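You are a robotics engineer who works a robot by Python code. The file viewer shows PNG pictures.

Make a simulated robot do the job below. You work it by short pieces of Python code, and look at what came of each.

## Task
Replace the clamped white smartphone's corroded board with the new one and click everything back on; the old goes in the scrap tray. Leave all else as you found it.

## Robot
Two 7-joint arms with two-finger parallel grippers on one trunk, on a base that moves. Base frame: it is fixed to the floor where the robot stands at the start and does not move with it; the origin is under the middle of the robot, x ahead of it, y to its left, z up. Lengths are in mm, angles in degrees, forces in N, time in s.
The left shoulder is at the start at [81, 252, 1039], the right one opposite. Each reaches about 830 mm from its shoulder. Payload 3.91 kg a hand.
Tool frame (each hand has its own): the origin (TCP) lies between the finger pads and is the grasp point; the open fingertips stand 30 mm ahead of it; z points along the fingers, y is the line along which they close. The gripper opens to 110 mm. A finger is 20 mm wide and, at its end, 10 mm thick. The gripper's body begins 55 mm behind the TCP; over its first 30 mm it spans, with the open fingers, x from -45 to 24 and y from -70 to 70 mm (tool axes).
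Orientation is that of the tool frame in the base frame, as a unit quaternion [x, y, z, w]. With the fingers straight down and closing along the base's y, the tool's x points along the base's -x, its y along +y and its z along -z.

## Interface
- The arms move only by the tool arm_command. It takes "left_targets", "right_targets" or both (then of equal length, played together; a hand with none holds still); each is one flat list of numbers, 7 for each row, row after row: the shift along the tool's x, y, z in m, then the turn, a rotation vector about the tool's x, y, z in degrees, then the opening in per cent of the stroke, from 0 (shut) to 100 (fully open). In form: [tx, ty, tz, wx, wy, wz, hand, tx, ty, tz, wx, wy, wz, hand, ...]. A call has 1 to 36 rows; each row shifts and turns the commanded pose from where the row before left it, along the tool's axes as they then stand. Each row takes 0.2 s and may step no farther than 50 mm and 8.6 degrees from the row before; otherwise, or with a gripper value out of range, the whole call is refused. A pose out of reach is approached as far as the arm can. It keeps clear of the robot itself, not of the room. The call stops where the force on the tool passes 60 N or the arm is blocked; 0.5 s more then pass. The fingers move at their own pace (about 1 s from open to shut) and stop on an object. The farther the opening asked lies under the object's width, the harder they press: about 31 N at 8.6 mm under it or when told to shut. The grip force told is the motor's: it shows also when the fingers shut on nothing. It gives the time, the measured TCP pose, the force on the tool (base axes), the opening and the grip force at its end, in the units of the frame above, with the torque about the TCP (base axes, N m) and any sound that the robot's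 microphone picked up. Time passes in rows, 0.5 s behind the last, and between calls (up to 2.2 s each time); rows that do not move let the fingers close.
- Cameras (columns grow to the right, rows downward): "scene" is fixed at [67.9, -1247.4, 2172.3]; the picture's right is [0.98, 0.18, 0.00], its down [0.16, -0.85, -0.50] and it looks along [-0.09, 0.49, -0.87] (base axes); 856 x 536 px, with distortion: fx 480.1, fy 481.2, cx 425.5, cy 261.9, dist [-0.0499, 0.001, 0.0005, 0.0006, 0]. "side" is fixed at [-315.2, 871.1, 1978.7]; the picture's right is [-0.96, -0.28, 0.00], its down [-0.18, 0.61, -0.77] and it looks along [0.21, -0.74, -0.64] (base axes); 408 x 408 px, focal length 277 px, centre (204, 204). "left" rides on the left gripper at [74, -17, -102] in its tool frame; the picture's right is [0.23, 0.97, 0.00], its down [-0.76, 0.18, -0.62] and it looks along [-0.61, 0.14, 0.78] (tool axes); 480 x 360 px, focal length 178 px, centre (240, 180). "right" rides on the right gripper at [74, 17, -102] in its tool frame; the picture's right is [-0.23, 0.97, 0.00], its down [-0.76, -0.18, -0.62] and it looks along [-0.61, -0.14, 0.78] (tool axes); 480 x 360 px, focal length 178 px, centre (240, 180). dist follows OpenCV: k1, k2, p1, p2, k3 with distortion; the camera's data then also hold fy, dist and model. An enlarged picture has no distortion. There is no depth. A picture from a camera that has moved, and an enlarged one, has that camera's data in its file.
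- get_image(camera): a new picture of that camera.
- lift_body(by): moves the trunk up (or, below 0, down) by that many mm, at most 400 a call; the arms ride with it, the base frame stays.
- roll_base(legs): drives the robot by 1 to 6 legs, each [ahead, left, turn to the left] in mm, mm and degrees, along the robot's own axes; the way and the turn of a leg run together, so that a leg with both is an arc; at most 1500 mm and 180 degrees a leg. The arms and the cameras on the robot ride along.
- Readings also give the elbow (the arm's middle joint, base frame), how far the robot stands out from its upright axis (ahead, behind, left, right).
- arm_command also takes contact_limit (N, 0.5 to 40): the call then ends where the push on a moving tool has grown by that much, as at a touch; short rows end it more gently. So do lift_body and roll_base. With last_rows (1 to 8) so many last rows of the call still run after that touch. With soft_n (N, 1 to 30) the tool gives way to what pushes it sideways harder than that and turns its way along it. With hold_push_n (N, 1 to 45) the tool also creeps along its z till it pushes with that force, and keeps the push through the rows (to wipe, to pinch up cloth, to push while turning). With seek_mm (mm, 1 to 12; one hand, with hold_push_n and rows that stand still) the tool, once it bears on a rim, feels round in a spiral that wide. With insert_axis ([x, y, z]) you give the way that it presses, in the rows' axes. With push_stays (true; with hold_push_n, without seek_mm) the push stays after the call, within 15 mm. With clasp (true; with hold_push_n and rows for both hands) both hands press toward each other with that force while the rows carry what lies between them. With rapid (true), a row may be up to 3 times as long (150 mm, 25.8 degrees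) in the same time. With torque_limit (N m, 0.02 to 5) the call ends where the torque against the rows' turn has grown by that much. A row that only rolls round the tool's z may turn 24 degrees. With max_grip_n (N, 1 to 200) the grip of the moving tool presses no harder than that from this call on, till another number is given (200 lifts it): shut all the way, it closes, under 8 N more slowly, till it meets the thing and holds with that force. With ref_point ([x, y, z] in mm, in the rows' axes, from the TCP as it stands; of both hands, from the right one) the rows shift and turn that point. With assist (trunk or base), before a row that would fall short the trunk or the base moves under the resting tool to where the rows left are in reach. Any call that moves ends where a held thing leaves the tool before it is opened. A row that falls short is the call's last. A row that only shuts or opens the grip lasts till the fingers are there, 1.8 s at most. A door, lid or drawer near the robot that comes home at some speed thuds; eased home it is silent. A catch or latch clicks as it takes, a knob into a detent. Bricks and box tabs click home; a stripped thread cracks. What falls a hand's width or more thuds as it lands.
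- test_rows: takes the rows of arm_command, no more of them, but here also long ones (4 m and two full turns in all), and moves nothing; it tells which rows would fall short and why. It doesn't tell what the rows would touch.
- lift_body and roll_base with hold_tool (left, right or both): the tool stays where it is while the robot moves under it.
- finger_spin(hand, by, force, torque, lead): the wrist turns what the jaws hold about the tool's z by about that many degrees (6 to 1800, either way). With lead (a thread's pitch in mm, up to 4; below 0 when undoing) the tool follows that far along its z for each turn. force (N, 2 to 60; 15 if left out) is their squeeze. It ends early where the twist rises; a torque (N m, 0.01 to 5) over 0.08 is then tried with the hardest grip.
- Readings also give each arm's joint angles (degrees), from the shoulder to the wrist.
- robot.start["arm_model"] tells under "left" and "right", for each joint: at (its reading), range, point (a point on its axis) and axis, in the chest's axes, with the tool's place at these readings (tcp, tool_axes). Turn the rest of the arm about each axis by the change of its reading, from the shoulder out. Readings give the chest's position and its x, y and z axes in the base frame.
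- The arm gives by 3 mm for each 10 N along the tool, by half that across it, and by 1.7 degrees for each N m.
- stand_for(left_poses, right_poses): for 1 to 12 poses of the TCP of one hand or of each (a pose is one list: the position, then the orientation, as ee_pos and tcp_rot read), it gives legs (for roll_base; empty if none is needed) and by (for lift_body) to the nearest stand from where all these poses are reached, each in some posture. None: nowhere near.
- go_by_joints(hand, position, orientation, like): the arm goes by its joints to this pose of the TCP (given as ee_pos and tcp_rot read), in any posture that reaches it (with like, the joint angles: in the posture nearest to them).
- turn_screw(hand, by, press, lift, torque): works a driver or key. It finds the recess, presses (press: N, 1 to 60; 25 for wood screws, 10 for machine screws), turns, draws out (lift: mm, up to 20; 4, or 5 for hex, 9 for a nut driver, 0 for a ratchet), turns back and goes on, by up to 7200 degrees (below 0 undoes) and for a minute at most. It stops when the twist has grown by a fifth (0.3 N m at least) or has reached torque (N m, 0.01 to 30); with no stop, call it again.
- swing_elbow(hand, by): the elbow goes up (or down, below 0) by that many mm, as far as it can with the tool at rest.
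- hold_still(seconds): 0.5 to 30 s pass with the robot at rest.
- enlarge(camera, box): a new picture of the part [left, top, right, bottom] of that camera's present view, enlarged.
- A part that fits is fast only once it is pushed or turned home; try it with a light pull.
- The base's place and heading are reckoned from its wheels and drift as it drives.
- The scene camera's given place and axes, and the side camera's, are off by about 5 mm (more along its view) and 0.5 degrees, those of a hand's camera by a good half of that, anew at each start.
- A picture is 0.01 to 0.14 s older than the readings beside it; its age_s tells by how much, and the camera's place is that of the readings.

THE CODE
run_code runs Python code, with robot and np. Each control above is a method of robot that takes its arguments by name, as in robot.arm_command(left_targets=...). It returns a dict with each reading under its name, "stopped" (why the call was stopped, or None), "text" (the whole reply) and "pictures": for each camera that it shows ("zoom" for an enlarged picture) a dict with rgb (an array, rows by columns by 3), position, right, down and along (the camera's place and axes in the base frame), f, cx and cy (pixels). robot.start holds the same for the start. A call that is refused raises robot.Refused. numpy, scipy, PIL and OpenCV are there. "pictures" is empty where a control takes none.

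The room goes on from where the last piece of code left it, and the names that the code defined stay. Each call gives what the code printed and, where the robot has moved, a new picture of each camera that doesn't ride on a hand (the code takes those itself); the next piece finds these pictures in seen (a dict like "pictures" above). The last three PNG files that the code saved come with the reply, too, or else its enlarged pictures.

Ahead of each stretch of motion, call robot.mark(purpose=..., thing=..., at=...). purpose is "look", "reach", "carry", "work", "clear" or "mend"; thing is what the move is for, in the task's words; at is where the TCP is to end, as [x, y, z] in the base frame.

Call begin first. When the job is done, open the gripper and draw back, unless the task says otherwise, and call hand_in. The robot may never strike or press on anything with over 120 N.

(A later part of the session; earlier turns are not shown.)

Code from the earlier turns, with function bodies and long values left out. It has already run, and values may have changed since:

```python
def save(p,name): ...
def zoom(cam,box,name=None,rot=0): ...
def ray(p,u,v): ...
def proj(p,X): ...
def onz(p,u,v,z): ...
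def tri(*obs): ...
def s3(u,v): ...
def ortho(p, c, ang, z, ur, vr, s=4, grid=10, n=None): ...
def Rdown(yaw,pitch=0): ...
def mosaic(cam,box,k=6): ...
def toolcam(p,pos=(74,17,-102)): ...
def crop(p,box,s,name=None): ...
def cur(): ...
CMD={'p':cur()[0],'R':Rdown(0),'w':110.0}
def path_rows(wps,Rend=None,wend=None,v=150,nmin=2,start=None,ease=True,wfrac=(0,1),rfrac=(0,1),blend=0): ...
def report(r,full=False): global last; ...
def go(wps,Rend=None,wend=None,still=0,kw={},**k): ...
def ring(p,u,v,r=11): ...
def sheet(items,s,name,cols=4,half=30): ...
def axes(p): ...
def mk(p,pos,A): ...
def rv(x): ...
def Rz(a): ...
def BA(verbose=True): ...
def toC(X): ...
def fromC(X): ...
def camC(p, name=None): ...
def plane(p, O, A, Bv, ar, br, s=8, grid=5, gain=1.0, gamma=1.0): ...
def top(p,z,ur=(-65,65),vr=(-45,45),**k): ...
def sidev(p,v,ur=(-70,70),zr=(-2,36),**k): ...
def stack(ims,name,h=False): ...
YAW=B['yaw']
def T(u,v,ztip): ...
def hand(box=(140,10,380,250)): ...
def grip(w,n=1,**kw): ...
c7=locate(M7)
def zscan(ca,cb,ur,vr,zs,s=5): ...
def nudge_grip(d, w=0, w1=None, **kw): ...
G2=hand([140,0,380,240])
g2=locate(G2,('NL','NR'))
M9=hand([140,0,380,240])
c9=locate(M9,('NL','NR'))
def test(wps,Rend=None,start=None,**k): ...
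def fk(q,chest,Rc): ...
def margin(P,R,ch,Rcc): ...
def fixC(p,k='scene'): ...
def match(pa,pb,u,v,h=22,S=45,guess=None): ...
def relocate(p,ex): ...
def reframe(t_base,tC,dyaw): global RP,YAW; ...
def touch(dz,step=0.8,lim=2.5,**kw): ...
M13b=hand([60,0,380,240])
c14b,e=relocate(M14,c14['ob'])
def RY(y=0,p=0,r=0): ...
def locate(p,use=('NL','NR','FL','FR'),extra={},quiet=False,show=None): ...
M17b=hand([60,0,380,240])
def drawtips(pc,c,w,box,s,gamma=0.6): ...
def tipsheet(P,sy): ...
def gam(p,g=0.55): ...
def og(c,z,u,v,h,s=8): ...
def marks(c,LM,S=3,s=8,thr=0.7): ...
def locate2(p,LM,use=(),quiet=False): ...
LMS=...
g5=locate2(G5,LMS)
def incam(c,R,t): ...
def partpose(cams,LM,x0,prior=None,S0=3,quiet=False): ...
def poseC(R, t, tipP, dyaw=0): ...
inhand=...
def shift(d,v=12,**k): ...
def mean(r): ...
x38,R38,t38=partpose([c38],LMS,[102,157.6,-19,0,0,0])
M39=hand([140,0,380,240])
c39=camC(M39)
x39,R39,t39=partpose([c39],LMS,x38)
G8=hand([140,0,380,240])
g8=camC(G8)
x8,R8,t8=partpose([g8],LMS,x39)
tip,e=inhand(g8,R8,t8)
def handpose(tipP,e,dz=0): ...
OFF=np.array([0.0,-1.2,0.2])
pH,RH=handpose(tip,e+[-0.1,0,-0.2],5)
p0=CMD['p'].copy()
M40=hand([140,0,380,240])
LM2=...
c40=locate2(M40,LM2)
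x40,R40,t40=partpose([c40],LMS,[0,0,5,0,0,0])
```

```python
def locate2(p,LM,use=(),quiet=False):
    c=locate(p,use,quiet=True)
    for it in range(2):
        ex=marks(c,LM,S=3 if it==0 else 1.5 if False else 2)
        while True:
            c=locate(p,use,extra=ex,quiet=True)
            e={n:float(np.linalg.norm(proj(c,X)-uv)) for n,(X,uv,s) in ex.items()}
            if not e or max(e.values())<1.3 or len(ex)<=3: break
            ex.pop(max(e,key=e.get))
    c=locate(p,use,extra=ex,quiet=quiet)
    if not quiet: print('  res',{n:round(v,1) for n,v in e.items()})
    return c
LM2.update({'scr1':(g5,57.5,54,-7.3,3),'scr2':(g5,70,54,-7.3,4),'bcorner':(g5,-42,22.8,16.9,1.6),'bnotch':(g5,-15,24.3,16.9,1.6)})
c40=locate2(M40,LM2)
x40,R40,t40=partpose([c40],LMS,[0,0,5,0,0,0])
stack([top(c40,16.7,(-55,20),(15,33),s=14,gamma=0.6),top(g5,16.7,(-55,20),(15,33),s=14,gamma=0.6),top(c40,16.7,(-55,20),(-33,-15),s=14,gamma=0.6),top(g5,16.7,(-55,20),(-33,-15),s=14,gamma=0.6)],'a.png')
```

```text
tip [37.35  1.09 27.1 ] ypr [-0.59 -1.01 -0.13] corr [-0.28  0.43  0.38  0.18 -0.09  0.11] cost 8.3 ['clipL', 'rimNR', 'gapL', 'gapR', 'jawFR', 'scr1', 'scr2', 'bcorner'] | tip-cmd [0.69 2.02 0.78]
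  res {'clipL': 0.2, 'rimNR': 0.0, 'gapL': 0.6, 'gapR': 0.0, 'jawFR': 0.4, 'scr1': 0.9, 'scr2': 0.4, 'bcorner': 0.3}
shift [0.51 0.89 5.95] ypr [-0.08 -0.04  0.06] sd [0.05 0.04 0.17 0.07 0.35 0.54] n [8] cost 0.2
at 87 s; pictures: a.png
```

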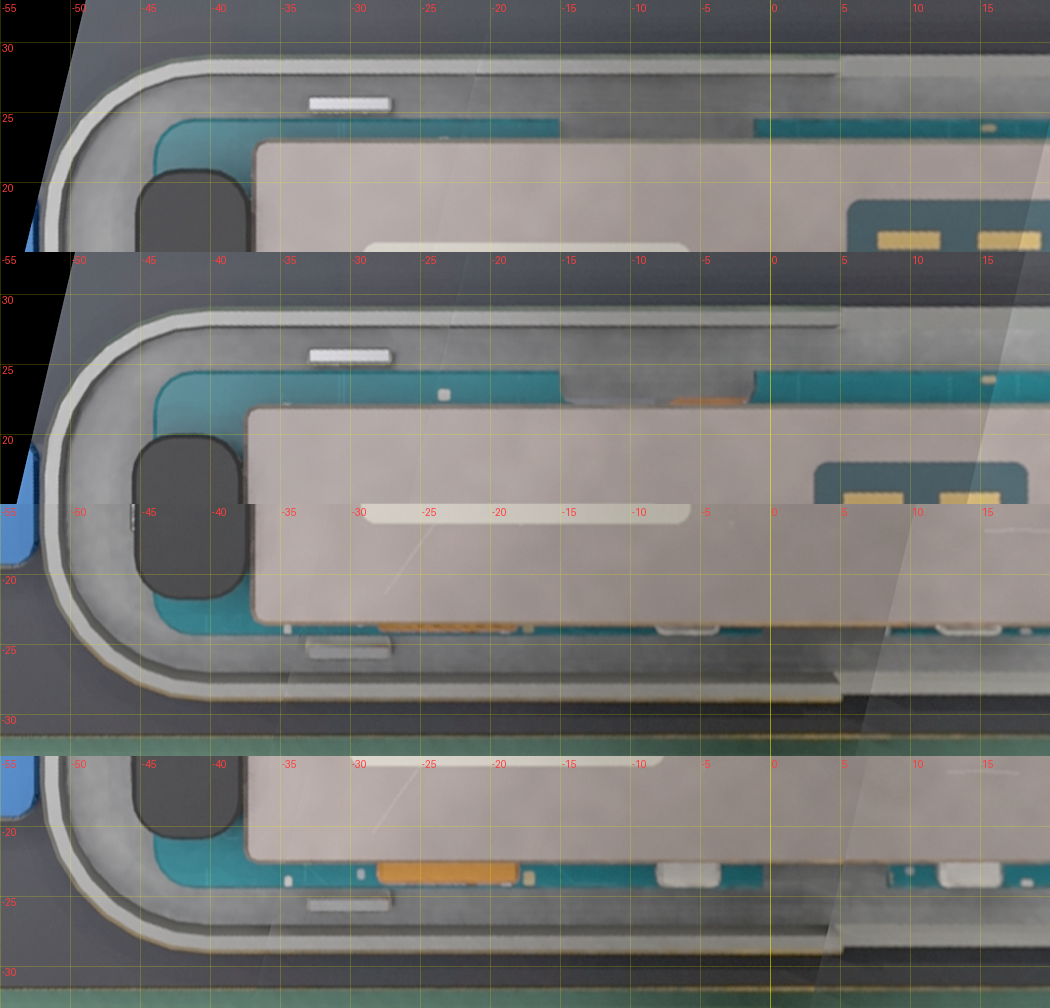

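```python
r=shift([-0.5,-0.8,-4.2],v=16)
M41=hand([140,0,380,240]); c41=locate2(M41,LM2)
x41,R41,t41=partpose([c41],LMS,[0,0,1.7,0,0,0])
crop(M41,(0,0,1100,1180),0.6,'a.png')
```

```text
t 87.7 p [ 727.2 -222.   861.3] cmd [ 726.8  -223.04  859.6 ] ypr [ 8.26 -1.02 -0.19] F [0.4, 0.0, -0.2] T [0.0, -0.02, -0.03] w 40.8 g 30.8 stop None ["right joints allow a turn about the tool's z of: [130.0, -200.0]"]
tip [36.43 -0.31 22.67] ypr [-0.6  -1.03 -0.13] corr [-0.37  0.3  -1.16  0.05  0.    0.1 ] cost 3.9 ['clipL', 'rimNR', 'gapL', 'jawFR', 'scr1', 'scr2', 'bcorner', 'bnotch'] | tip-cmd [0.28 1.42 0.55]
  res {'clipL': 0.3, 'rimNR': 0.1, 'gapL': 0.3, 'jawFR': 0.2, 'scr1': 0.2, 'scr2': 0.4, 'bcorner': 0.1, 'bnotch': 0.5}
shift [-0.4 -0.5  1.5] ypr [-0.09 -0.06  0.05] sd [0.05 0.04 0.17 0.07 0.35 0.54] n [8] cost 0.2
at 88 s; pictures: scene, side, a.png
```

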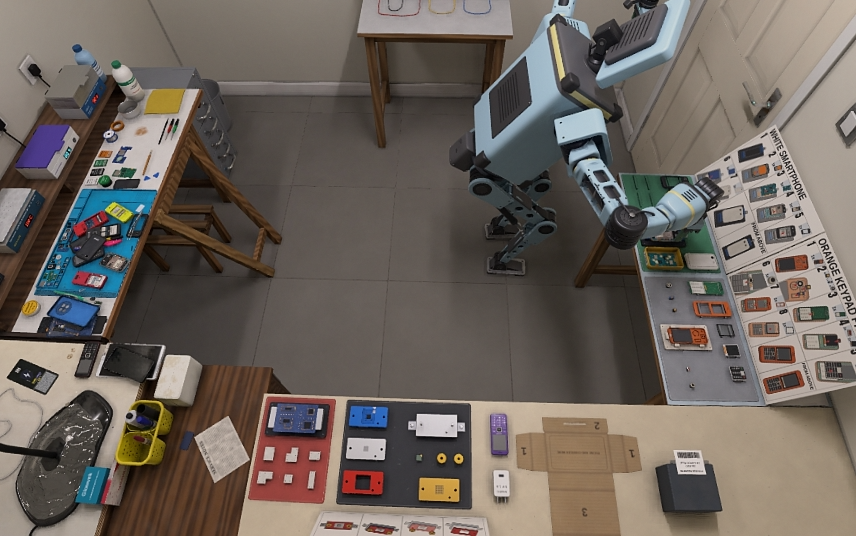

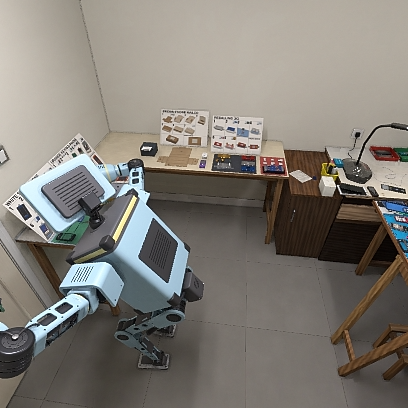

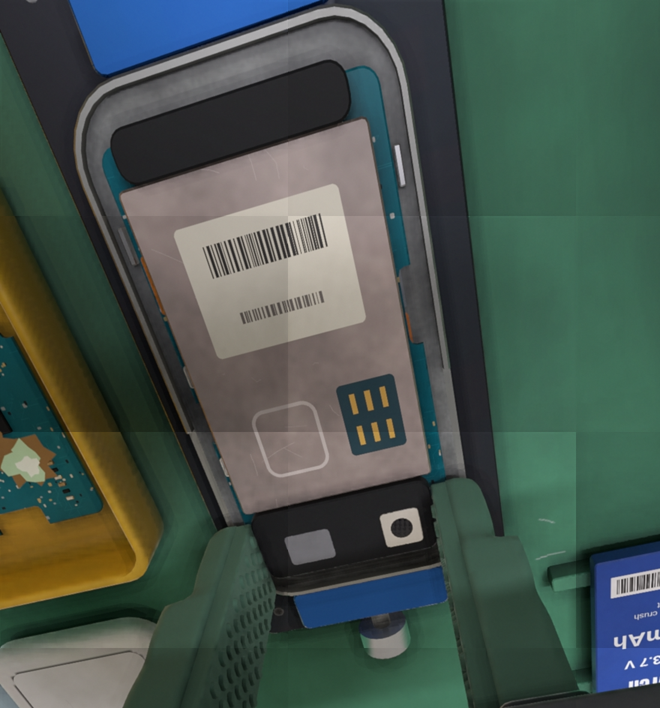

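```python
robot.mark(purpose='work',thing='shield plate: press home',at=(CMD['p']+[0,0,-1.5]).tolist())
def press(dxy,d1,d2,v=8):
    a=CMD['p']+Rz(YAW)@np.array([dxy[0],dxy[1],-d1]); r=go([a,a+[0,0,-d2]],v=v,still=2); mean(r); return r
r=press((0.35,0.45),0.6,4.2)
M42=hand([140,0,380,240]); c42=locate2(M42,LM2)
x42,R42,t42=partpose([c42],LMS,[0,0,0,0,0,0]); inhand(c42,R42,t42)
crop(M42,(0,0,1100,1180),0.6,'a.png')
```

```text
t 89.2 p [ 727.2 -222.3  858.7] cmd [ 727.08 -222.54  854.8 ] ypr [ 8.26 -1.02 -0.19] F [-0.4, -2.1, 6.8] T [0.03, 0.04, -0.02] w 40.8 g 30.7 stop None ["right joints allow a turn about the tool's z of: [130.0, -200.0]", 'heard: snap']
['right_mean force: [-0.59, -1.1, 6.82]']
tip [36.85  0.16 21.04] ypr [-0.62 -1.05 -0.03] corr [-0.04  1.08 -0.19  0.16 -0.01  0.09] cost 8.3 ['clipL', 'rimNR', 'gapL', 'gapR', 'jawFR', 'scr1', 'scr2', 'bcorner', 'bnotch'] | tip-cmd [0.35 1.45 3.72]
  res {'clipL': 0.4, 'rimNR': 0.3, 'gapL': 0.6, 'gapR': 0.9, 'jawFR': 0.1, 'scr1': 0.3, 'scr2': 0.2, 'bcorner': 0.3, 'bnotch': 0.3}
shift [-0.   -0.02 -0.08] ypr [-0.1  -0.01  0.13] sd [0.05 0.04 0.17 0.07 0.35 0.54] n [8] cost 0.1
tip in part frame [36.85  0.25 21.11] hand ypr in part frame [-0.51 -1.04 -0.17]
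at 89 s; pictures: scene, side, a.png
```

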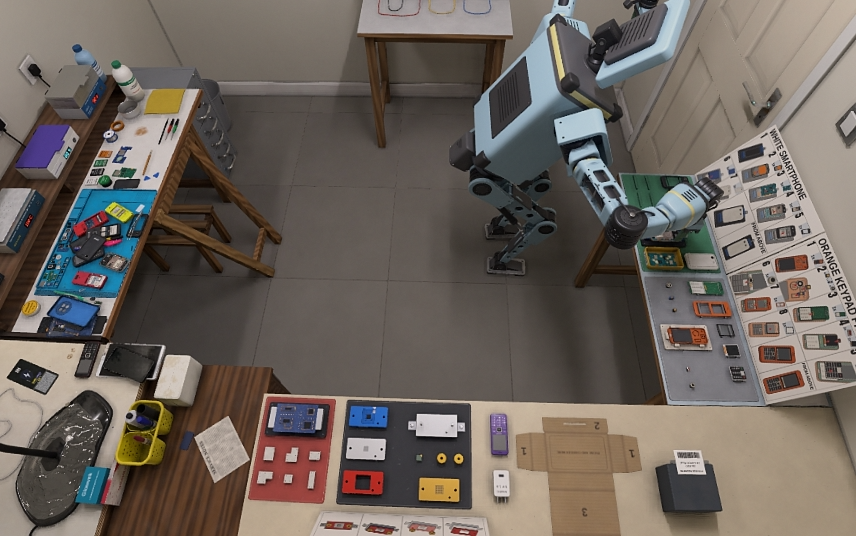

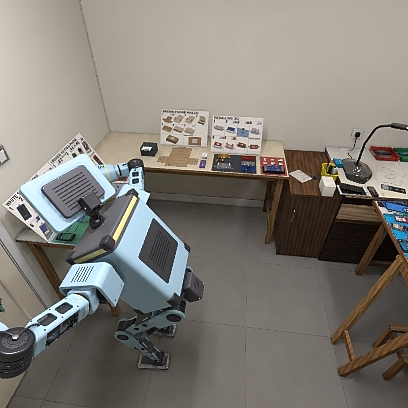

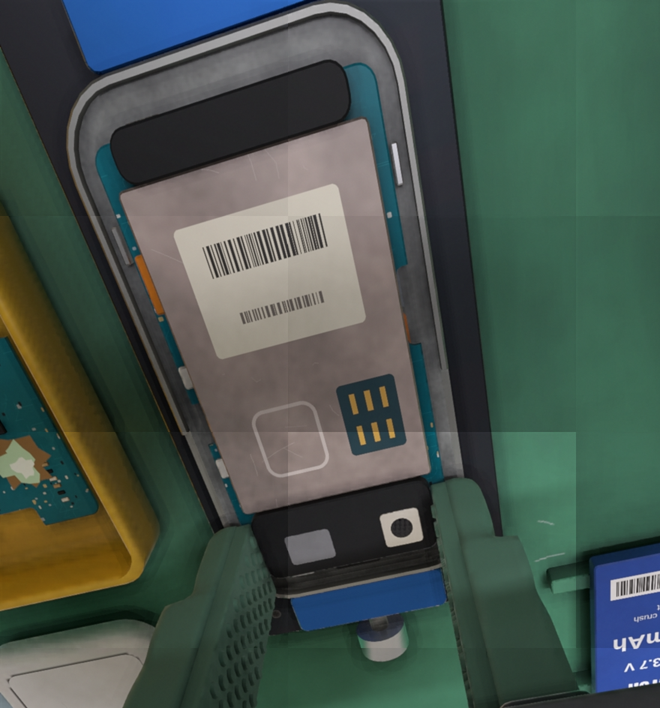

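```python
robot.mark(purpose='work',thing='shield plate: light pull to check',at=(CMD['p']+[0,0,3.8]).tolist())
r=shift([0,0,3.8],v=10,still=2); mean(r)
M43=hand([140,0,380,240]); c43=locate2(M43,LM2)
x43,R43,t43=partpose([c43],LMS,[0,0,0,0,0,0]); crop(M43,(0,0,1100,1180),0.4,'a.png')
```

```text
t 90.3 p [ 727.2 -222.4  858.7] cmd [ 727.08 -222.54  858.6 ] ypr [ 8.26 -1.02 -0.19] F [0.2, -0.6, -1.2] T [0.02, -0.07, -0.02] w 40.8 g 30.2 stop None ["right joints allow a turn about the tool's z of: [130.0, -200.0]"]
['right_mean force: [-0.19, -0.67, 0.16]']
tip [36.88  0.2  21.16] ypr [-0.59 -1.1  -0.09] corr [-0.04  1.25 -0.06  0.11 -0.06  0.11] cost 5.3 ['clipL', 'rimNR', 'gapL', 'jawFR', 'scr1', 'scr2', 'bcorner', 'bnotch'] | tip-cmd [0.38 1.49 0.04]
  res {'clipL': 0.4, 'rimNR': 0.4, 'gapL': 0.5, 'jawFR': 0.1, 'scr1': 0.3, 'scr2': 0.0, 'bcorner': 0.3, 'bnotch': 0.1}
shift [ 0.03 -0.   -0.01] ypr [-0.07 -0.08  0.07] sd [0.05 0.04 0.17 0.07 0.35 0.54] n [8] cost 0.2
at 90 s; pictures: scene, side, a.png
```

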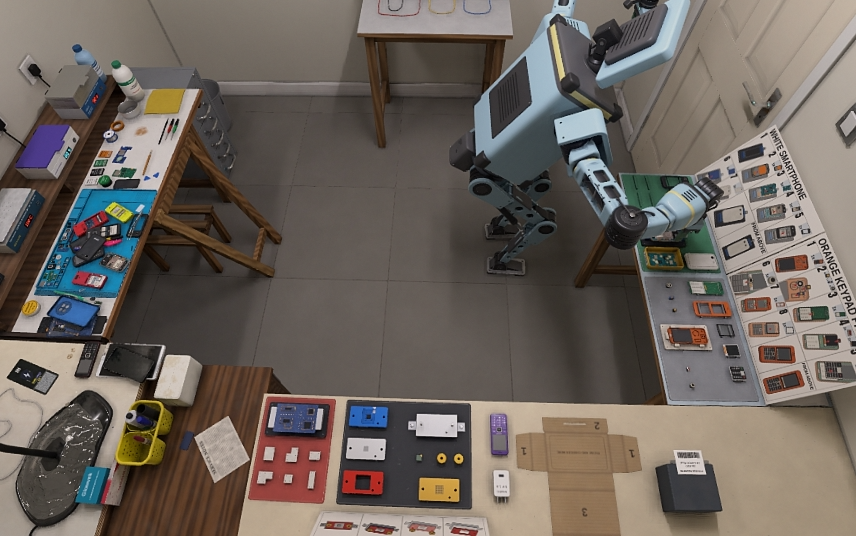

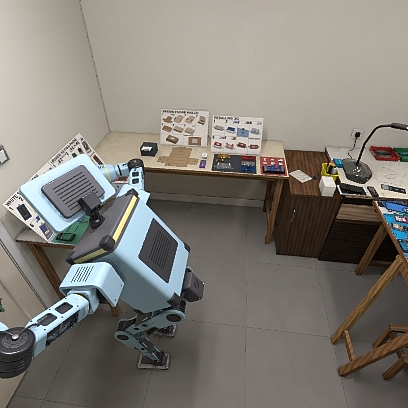

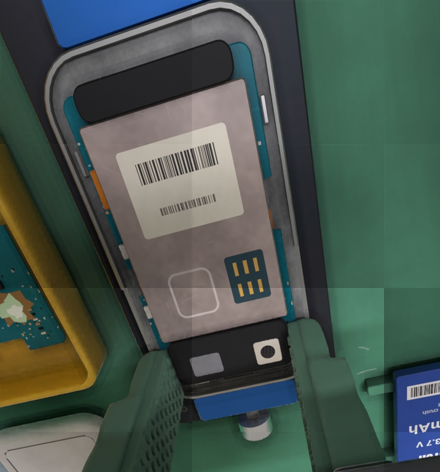

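```python
r=shift([0,0,0.9],v=10,still=2); mean(r)
M44=hand([140,0,380,240]); c44=locate2(M44,LM2,quiet=True)
x44,_,_=partpose([c44],LMS,[0,0,0,0,0,0])
ZF=24.5
LMF={'hNL':(c7,-40,22.5,ZF,2.4),'hNR':(c7,-40,-22.5,ZF,2.4),'hFL':(c7,40.3,22.5,ZF,2.4),'hFR':(c7,40.3,-22.5,ZF,2.4),'hML':(c7,-3.7,25.2,ZF,1.8),'hMR':(c7,-3.7,-25,ZF,1.8),'spk':(c7,37.3,-5,ZF,5.5),'lens':(c7,37.3,13,24.7,5)}
for P,c in ((G2,g2),(M9,c9),(M13b,None)):
    cc=camC(P) if c is None else c
    x0=np.r_[cc['tC']-[-4.9,0.3,49.9],0,0,0]
    x,R,t=partpose([cc],LMF,x0); inhand(cc,R,t)
xF0=x
crop(M44,(0,0,1100,1180),0.4,'a.png')
```

```text
t 91.2 p [ 727.2 -222.4  858.8] cmd [ 727.08 -222.54  859.5 ] ypr [ 8.26 -1.02 -0.19] F [0.3, 0.4, -2.6] T [0.04, -0.06, -0.04] w 40.8 g 31.5 stop None ["right joints allow a turn about the tool's z of: [130.0, -200.0]"]
['right_mean force: [-0.28, 0.05, -2.52]']
shift [ 0.04 -0.02  0.01] ypr [-0.07 -0.18  0.01] sd [0.05 0.04 0.17 0.07 0.36 0.55] n [8] cost 0.4
shift [-0.14  0.08  0.08] ypr [ 0.04 -0.1  -0.02] sd [0.12 0.05 0.19 0.06 0.16 0.2 ] n [8] cost 5.1
tip in part frame [-4.72  0.21 19.82] hand ypr in part frame [ 0.04 -0.17 -0.11]
shift [ 0.4   0.06 15.45] ypr [ 0.01 -0.02  0.03] sd [0.12 0.05 0.19 0.06 0.16 0.2 ] n [8] cost 4.0
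tip in part frame [-4.75  0.21 19.81] hand ypr in part frame [ 0.06 -0.23 -0.14]
shift [100.11 236.13 -17.44] ypr [ 0.22  0.05 -0.01] sd [0.1  0.05 0.17 0.06 0.15 0.21] n [8] cost 3.2
tip in part frame [-4.3   1.15 19.46] hand ypr in part frame [-0.01 -0.04 -0.1 ]
at 91 s; pictures: scene, side, a.png
```

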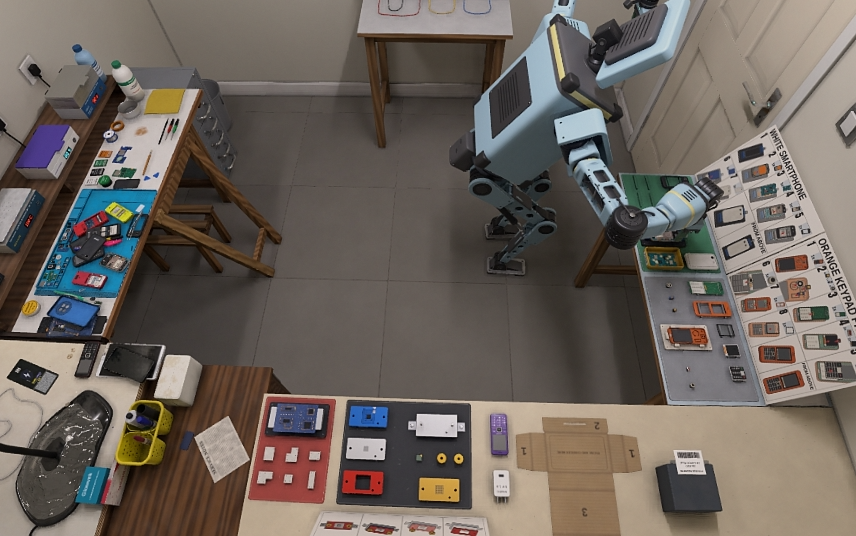

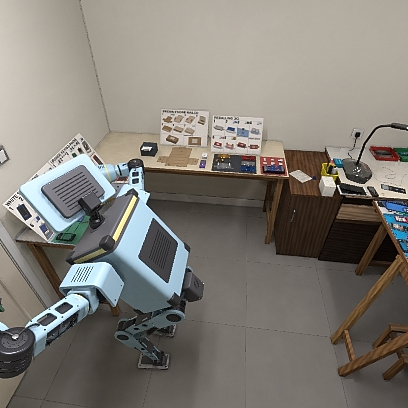

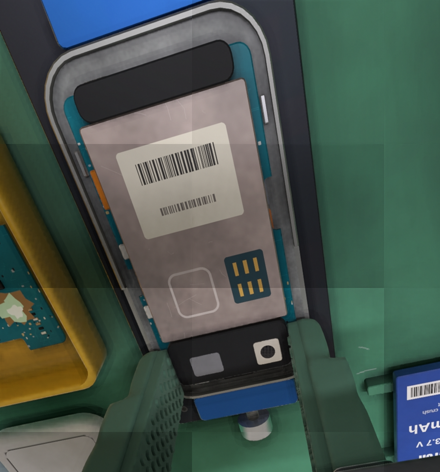

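```python
robot.mark(purpose='clear',thing='shield plate',at=T(37,0.3,42).tolist())
nudge_grip([0,0,-0.6],49,w1=0)
OFF=np.array([0,-0.7,-0.3])
tF=xF0[:3]+[-4.7,0.25,20.0]
robot.mark(purpose='reach',thing='mid frame',at=T(*tF).tolist())
wps=[T(37,0.3,44),T(tF[0],tF[1]-2,36),T(tF[0],tF[1],tF[2]+9)]
rows,_,_,_=path_rows(wps,RY(0.2,0,0),v=180,blend=22); tr=robot.test_rows(right_targets=rows)['text']; print(tr)
if tr.startswith('every'):
    r=go(wps,RY(0.2,0,0),wend=66,v=180,blend=22,wfrac=(0.15,0.7))
    M45=hand([140,0,380,240]); c45=camC(M45)
    x45,R45,t45=partpose([c45],LMF,xF0); inhand(c45,R45,t45)
    crop(M45,(0,300,1100,1280),0.7,'a.png')
    zs21=zoom('scene',[630,205,710,265],'b.png')
```

```text
t 91.9 p [ 727.3 -222.4  859. ] cmd [ 727.08 -222.54  858.9 ] ypr [ 8.38 -1.14 -0.08] F [0.5, 0.7, -0.6] T [0.0, 0.0, -0.01] w 48.8 g 0.0 stop None ["right joints allow a turn about the tool's z of: [130.0, -200.0]"]
every row is in reach
t 94.8 p [750.1  21.5 848.6] cmd [748.75  20.6  848.74] ypr [ 8.95 -0.13  0.22] F [0.4, 0.2, -0.3] T [0.0, -0.02, 0.01] w 65.9 g 0.0 stop None ["right joints allow a turn about the tool's z of: [110.0, -230.0]"]
shift [101.02 236.11 -18.54] ypr [0.05 0.07 0.14] sd [0.11 0.05 0.21 0.06 0.18 0.26] n [7] cost 2.1
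tip in part frame [-4.19  0.4  29.65] hand ypr in part frame [-0.07 -0.2   0.08]
at 95 s; pictures: scene, side, a.png, b.png
```

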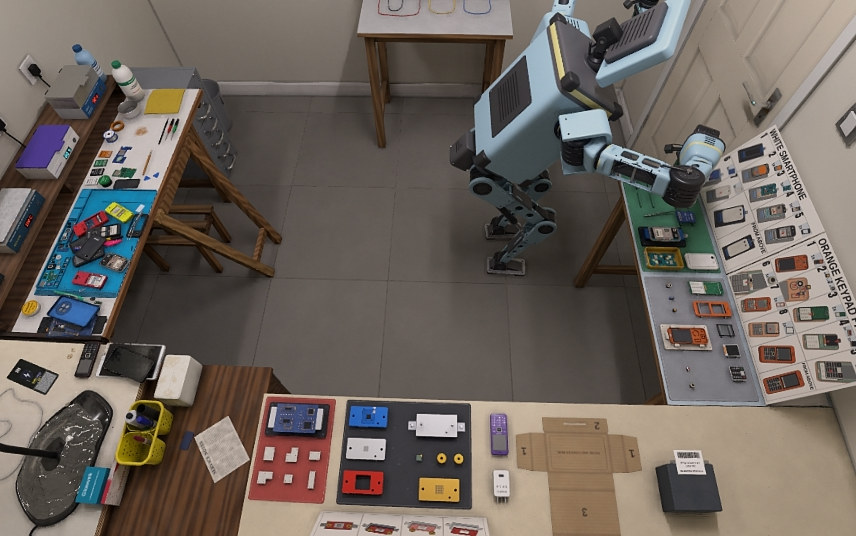

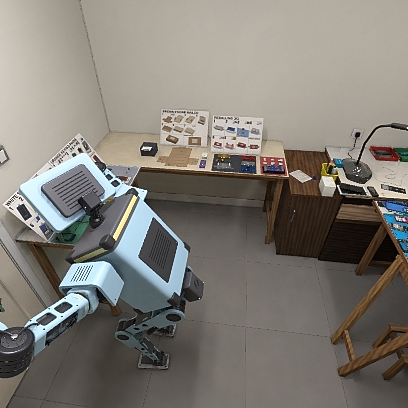

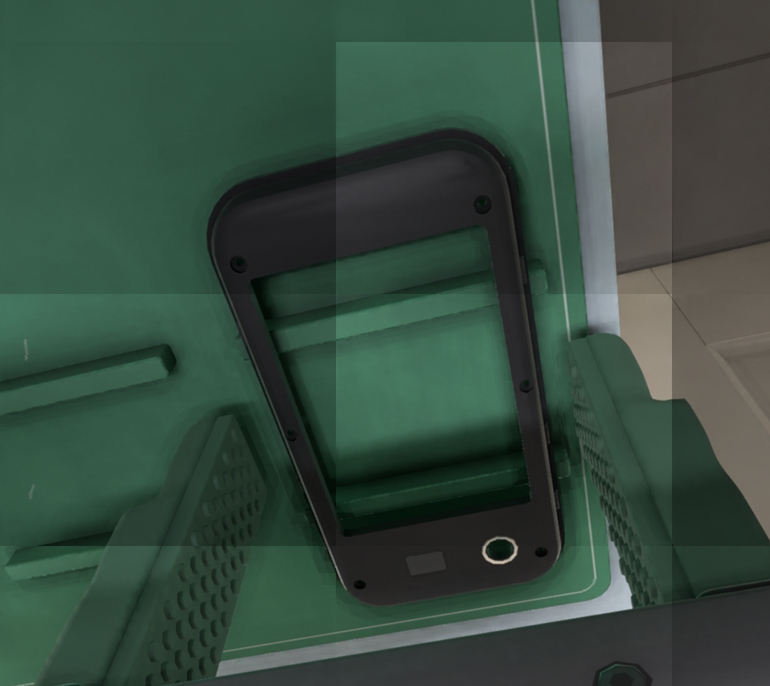

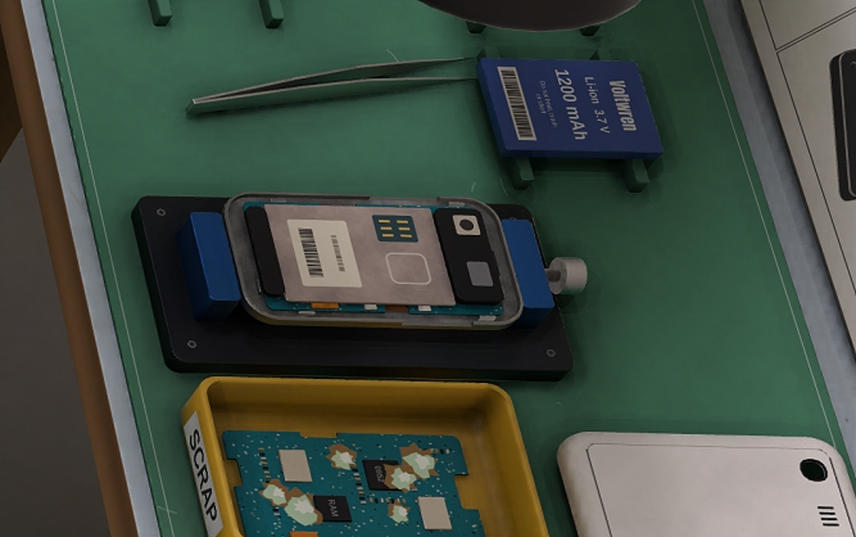

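```python
r=shift([-0.2,-0.1,-9.5],v=35,wend=63.5)
M46=hand([140,0,380,240]); c46=camC(M46)
x46,R46,t46=partpose([c46],LMF,x45); tip,e=inhand(c46,R46,t46)
d=np.array([-4.5,0.25,20.0])-tip; print(d)
if np.abs(d).max()<1.6:
    d[0]*=0.3
    nudge_grip(d,0) if np.abs(d).max()>0.3 else grip(0)
    G9=hand([140,0,380,240]); g9=camC(G9)
    x9,R9,t9=partpose([g9],LMF,x46); tip,e=inhand(g9,R9,t9)
    crop(G9,(0,300,1100,1280),0.7,'a.png')
```

```text
t 95.9 p [748.6  21.3 840.6] cmd [748.57  20.47 839.24] ypr [ 8.95 -0.13  0.22] F [0.0, 0.0, 0.4] T [-0.01, -0.02, 0.0] w 63.1 g 0.0 stop None ["right joints allow a turn about the tool's z of: [110.0, -230.0]"]
shift [ 99.9  236.2  -17.52] ypr [0.07 0.07 0.05] sd [0.11 0.05 0.18 0.06 0.16 0.22] n [8] cost 3.6
tip in part frame [-4.57  0.32 20.63] hand ypr in part frame [-0.09 -0.2   0.17]
[ 0.07 -0.07 -0.63]
t 96.9 p [748.7  21.3 840.2] cmd [748.6   20.41 838.61] ypr [ 8.95 -0.13  0.22] F [0.2, -0.4, 0.1] T [-0.01, -0.02, 0.01] w 56.8 g 31.0 stop None ["right joints allow a turn about the tool's z of: [110.0, -230.0]"]
shift [ 99.78 236.29 -17.3 ] ypr [0.04 0.07 0.07] sd [0.1  0.05 0.18 0.06 0.15 0.21] n [8] cost 3.6
tip in part frame [-4.35  0.22 20.01] hand ypr in part frame [-0.05 -0.2   0.15]
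at 97 s; pictures: scene, side, a.png
```

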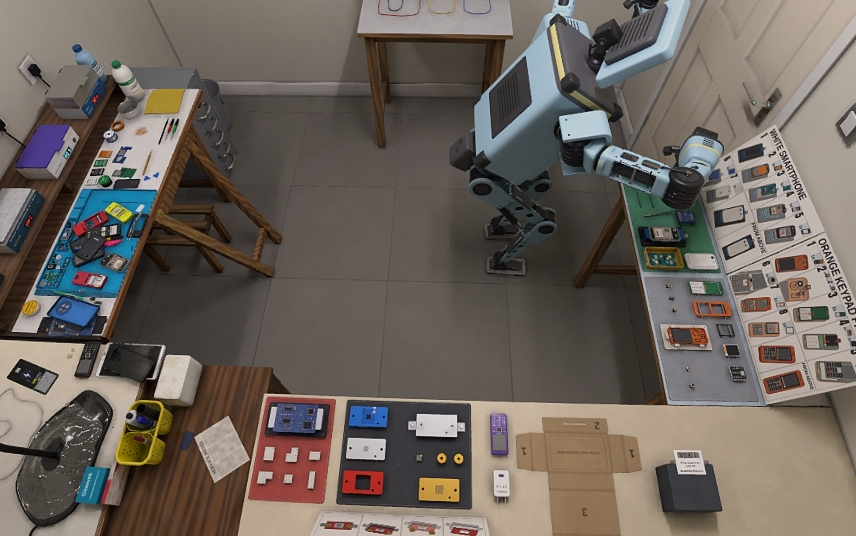

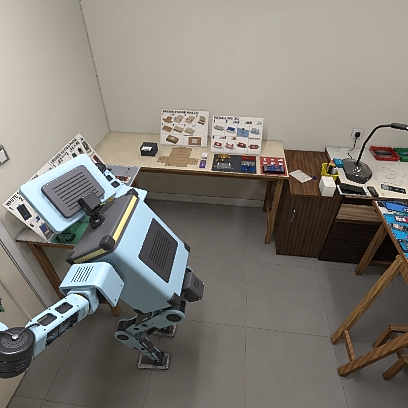

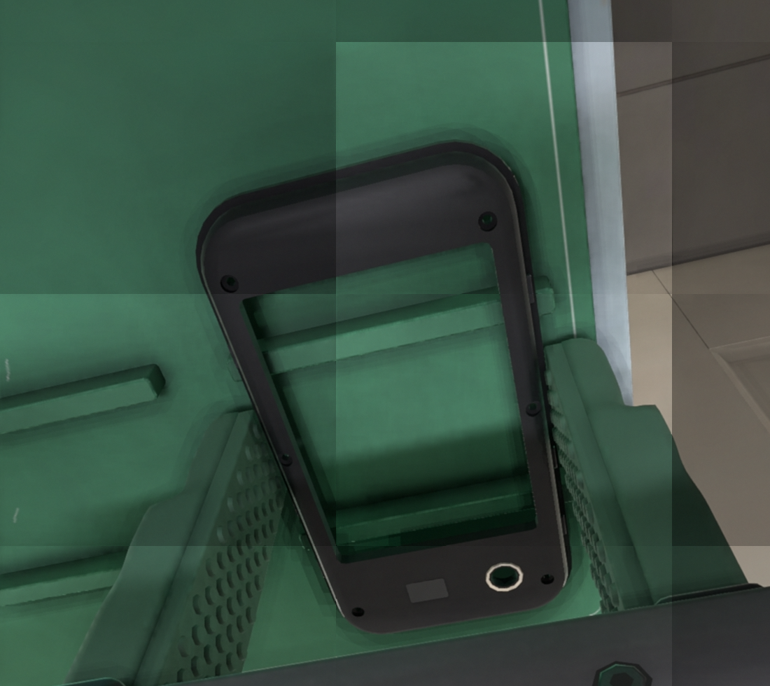

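```python
OFF=np.array([-0.1,-1.3,-0.3])
pH,RH=handpose(tip,e+[0.1,0,-0.15],7)
robot.mark(purpose='carry',thing='mid frame',at=handpose(tip,e)[0].tolist())
p0=CMD['p'].copy()
r=go([p0+[0,0,42],pH+Rz(YAW)@[1,3,20],pH],RH,v=170,blend=20,rfrac=(0.2,0.8))
M47=hand([140,0,380,240]); c47=locate(M47,('NL','NR'))
x47,R47,t47=partpose([c47],LMF,[0,0,7,0,0,0]); inhand(c47,R47,t47)
crop(M47,(0,200,1100,1280),0.8,'a.png')
```

```text
t 100.3 p [ 685.5 -228.6  863.7] cmd [ 686.79 -228.83  864.19] ypr [ 8.95 -0.13  0.22] F [-0.6, -0.6, -0.5] T [-0.01, -0.02, -0.02] w 56.8 g 30.5 stop None ["right joints allow a turn about the tool's z of: [130.0, -200.0]"]
tip [-5.86  0.28 26.73] ypr [ 0.13 -0.13  0.22] corr [-0.04  0.79  0.51 -0.01  0.    0.14] cost 2.3 ['NL', 'NR'] | tip-cmd [-1.2   1.33  0.01]
shift [-1.48  0.1   6.65] ypr [0.16 0.04 0.11] sd [0.11 0.05 0.18 0.06 0.16 0.21] n [8] cost 3.5
tip in part frame [-4.38  0.2  20.08] hand ypr in part frame [-0.03 -0.17  0.11]
at 100 s; pictures: scene, side, a.png
```

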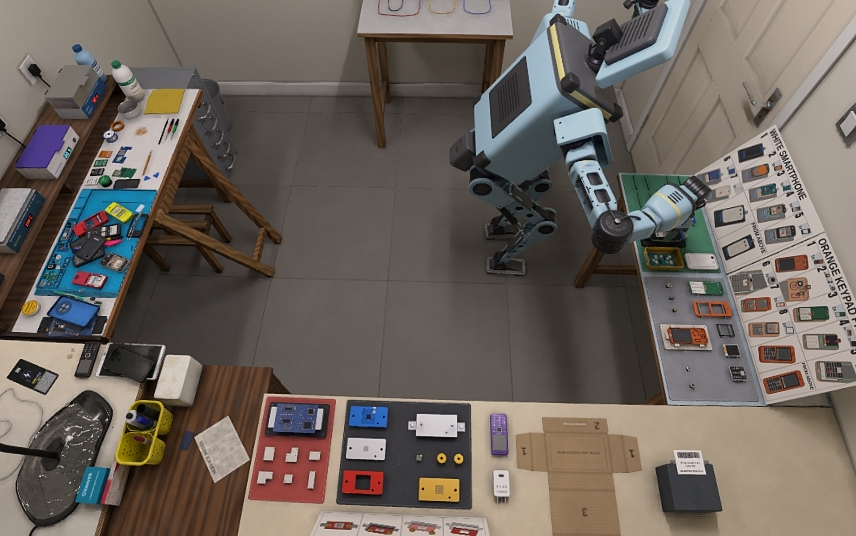

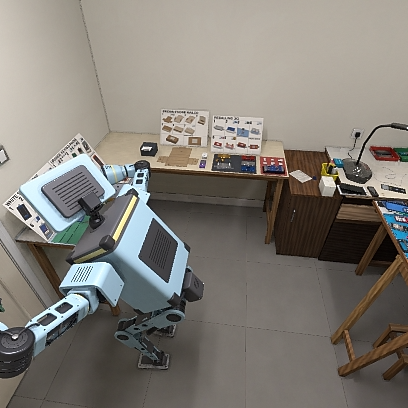

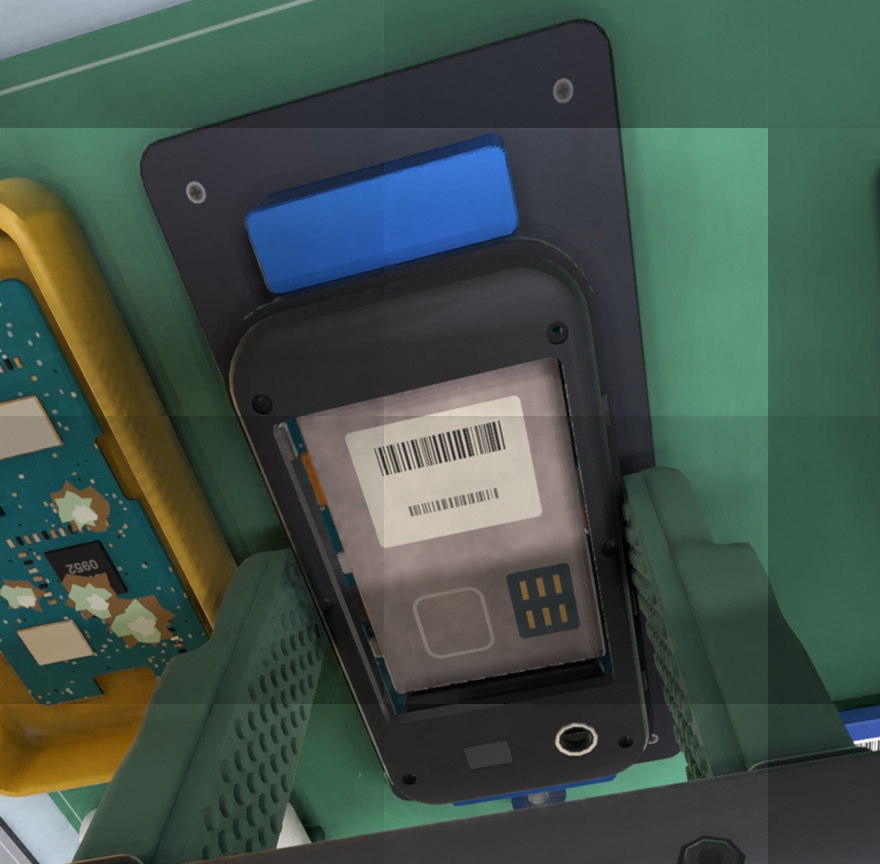

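```python
a=CMD['p']+Rz(YAW)@np.array([1.3,0,-1.6])
r=go([a,a+[0,0,-2.0]],RY(*(e+[0,0,-0.15])),v=14)
M48=hand([140,0,380,240]); c48=locate(M48,('NL','NR'))
x48,R48,t48=partpose([c48],LMF,[0,0,3,0,0,0])
crop(M48,(0,200,1100,1280),0.5,'a.png')
```

```text
t 101.2 p [ 687. -228.  861.] cmd [ 688.08 -228.63  860.59] ypr [ 8.95 -0.13  0.22] F [-0.2, -0.5, 0.9] T [-0.03, 0.0, -0.01] w 56.8 g 31.2 stop None ["right joints allow a turn about the tool's z of: [130.0, -200.0]"]
tip [-3.88  0.24 23.37] ypr [ 0.13 -0.14  0.21] corr [ 0.41  0.46 -0.15 -0.   -0.01  0.15] cost 2.0 ['NL', 'NR'] | tip-cmd [-0.52  1.29  0.25]
shift [0.5  0.06 3.3 ] ypr [0.17 0.01 0.12] sd [0.11 0.05 0.18 0.06 0.15 0.2 ] n [8] cost 3.1
at 101 s; pictures: scene, side, a.png
```

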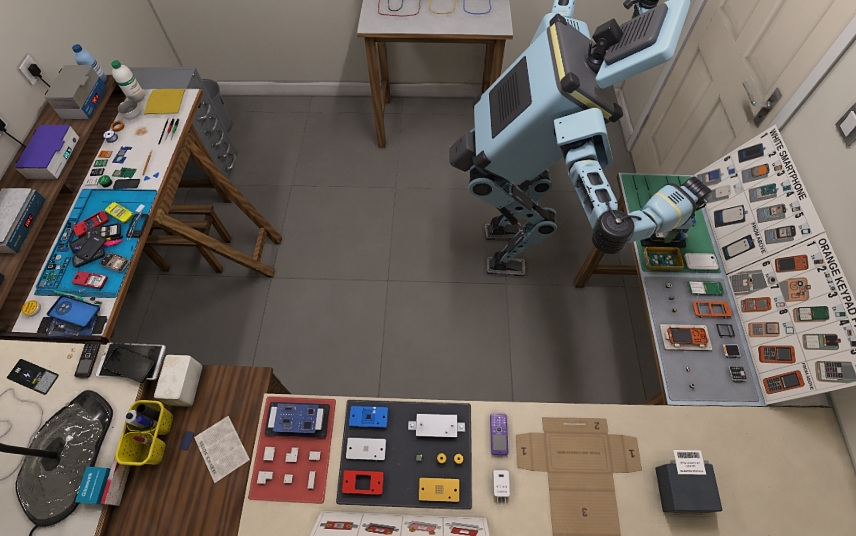

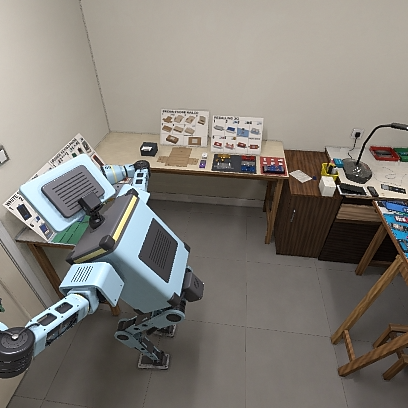

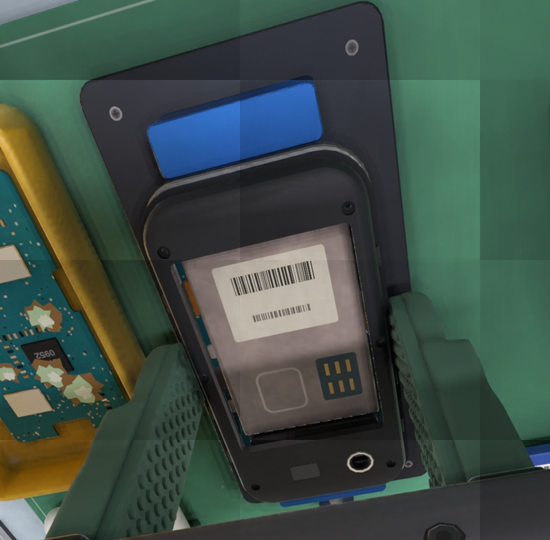

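```python
robot.mark(purpose='work',thing='mid frame: press home',at=(CMD['p']+[0,0,-3.3]).tolist())
r=press((-0.45,0),1.2,5.6)
M49=hand([140,0,380,240]); c49=locate(M49,('NL','NR'))
x49,R49,t49=partpose([c49],LMF,[0,0,0,0,0,0]); inhand(c49,R49,t49)
crop(M49,(0,200,1100,1280),0.6,'a.png')
```

```text
t 103.1 p [ 686.6 -228.9  857.9] cmd [ 687.63 -228.7   853.79] ypr [ 8.95 -0.12  0.11] F [-3.4, -2.4, 9.8] T [-0.02, 0.08, 0.02] w 56.8 g 31.4 stop None ["right joints allow a turn about the tool's z of: [130.0, -200.0]", 'heard: snap']
['right_mean force: [-2.58, -1.87, 9.7]']
tip [-4.42  0.26 20.06] ypr [ 0.13 -0.13  0.11] corr [ 0.27  1.35 -0.36  0.   -0.01  0.14] cost 3.0 ['NL', 'NR'] | tip-cmd [-0.61  1.31  3.74]
shift [-0.06  0.06 -0.03] ypr [ 0.17 -0.   -0.01] sd [0.1  0.05 0.17 0.06 0.15 0.2 ] n [8] cost 2.8
tip in part frame [-4.36  0.21 20.09] hand ypr in part frame [-0.04 -0.13  0.11]
at 103 s; pictures: scene, side, a.png
```

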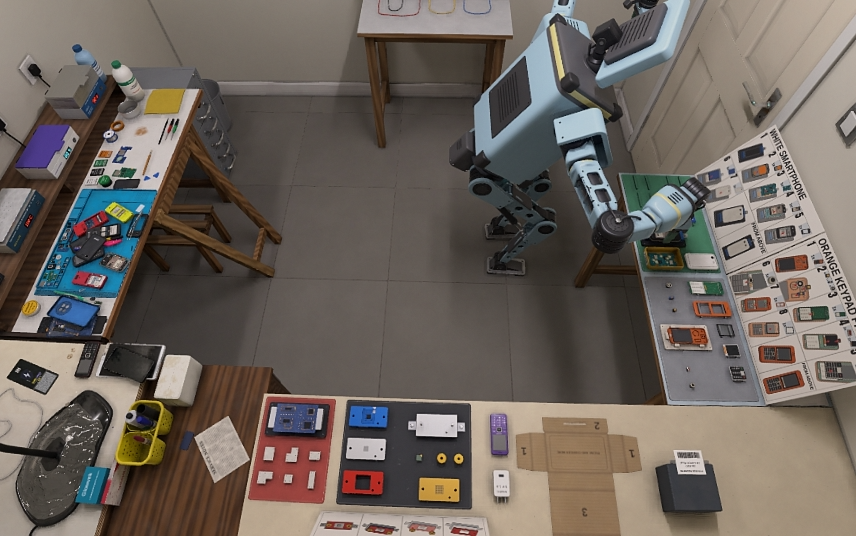

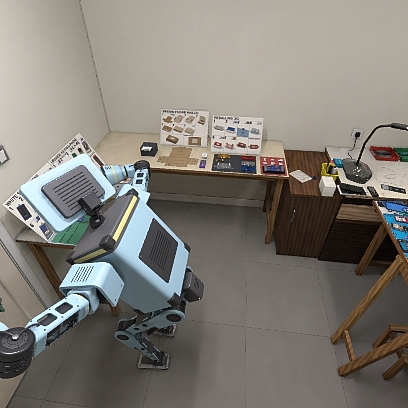

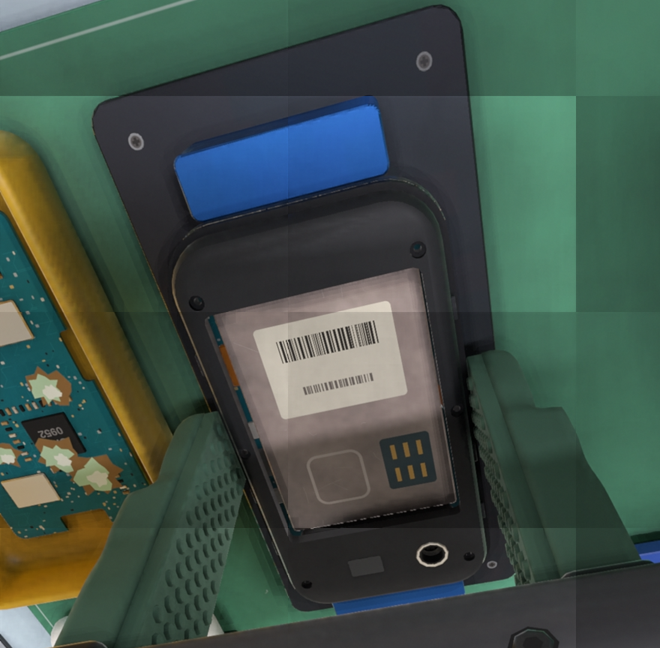

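```python
robot.mark(purpose='work',thing='mid frame: light pull to check',at=(CMD['p']+[0,0,4.8]).tolist())
r=shift([0,0,4.9],v=12,still=2); mean(r)
M50=hand([140,0,380,240]); c50=locate(M50,('NL','NR'))
x50,R50,t50=partpose([c50],LMF,[0,0,0,0,0,0])
top(c50,24.5,(-42,30),(-28,28),s=16,gamma=0.55).save('a.png')
ZT=24.05
LMT={'bc1':(c7,-27,16,ZT,4),'bc2':(c7,-27,-16,ZT,4),'t1':(c7,-6,14,ZT,4),'t2':(c7,-6,-13,ZT,4),'t3':(c7,14,9,ZT,4),'t4':(c7,14,-9,ZT,4),'t5':(c7,-16,0,ZT,4),'t6':(c7,4,0,ZT,4)}
xb,Rb,tb=partpose([c14b],LMT,[0,0,0,0,0,0])
cc=camC(M17b); xT0,Rb,tb=partpose([cc],LMT,[106,81,-19.5,0,0,0]); inhand(cc,Rb,tb)
xs,_,_=partpose([fixC(zs21)],LMT,[106,82,-20,0,0,0],prior=(np.array([106,82,-20,0,0,0]),np.array([10,10,0.3,5,0.1,0.1])))
```

```text
t 104.4 p [ 686.7 -228.9  857.9] cmd [ 687.63 -228.7   858.69] ypr [ 8.95 -0.02  0.23] F [-3.1, 0.4, -2.2] T [-0.01, 0.02, 0.01] w 56.8 g 31.2 stop None ["right joints allow a turn about the tool's z of: [130.0, -200.0]"]
['right_mean force: [-2.78, 0.13, -2.34]']
tip [-4.41  0.21 20.1 ] ypr [ 0.13 -0.03  0.23] corr [ 0.24  1.25 -0.32  0.   -0.01  0.15] cost 3.0 ['NL', 'NR'] | tip-cmd [-0.61  1.26 -1.11]
shift [-0.02  0.01 -0.04] ypr [0.18 0.06 0.07] sd [0.1  0.04 0.16 0.05 0.15 0.19] n [8] cost 1.6
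shift [ 0.01 -0.01 -0.05] ypr [ 0.01 -0.02  0.04] sd [0.21 0.09 0.36 0.13 0.4  0.52] n [8] cost 0.0
shift [106.17  82.1  -19.2 ] ypr [ 0.02 -0.05 -0.04] sd [0.18 0.08 0.27 0.12 0.3  0.39] n [8] cost 0.0
tip in part frame [-6.37  0.23 21.42] hand ypr in part frame [-0.15  0.03  0.27]
shift [105.98  83.1  -19.99] ypr [ 0.19 -0.    0.  ] sd [0.21 0.24 0.3  0.28 0.1  0.1 ] n [8] cost 0.3
at 104 s; pictures: scene, side, a.png
```

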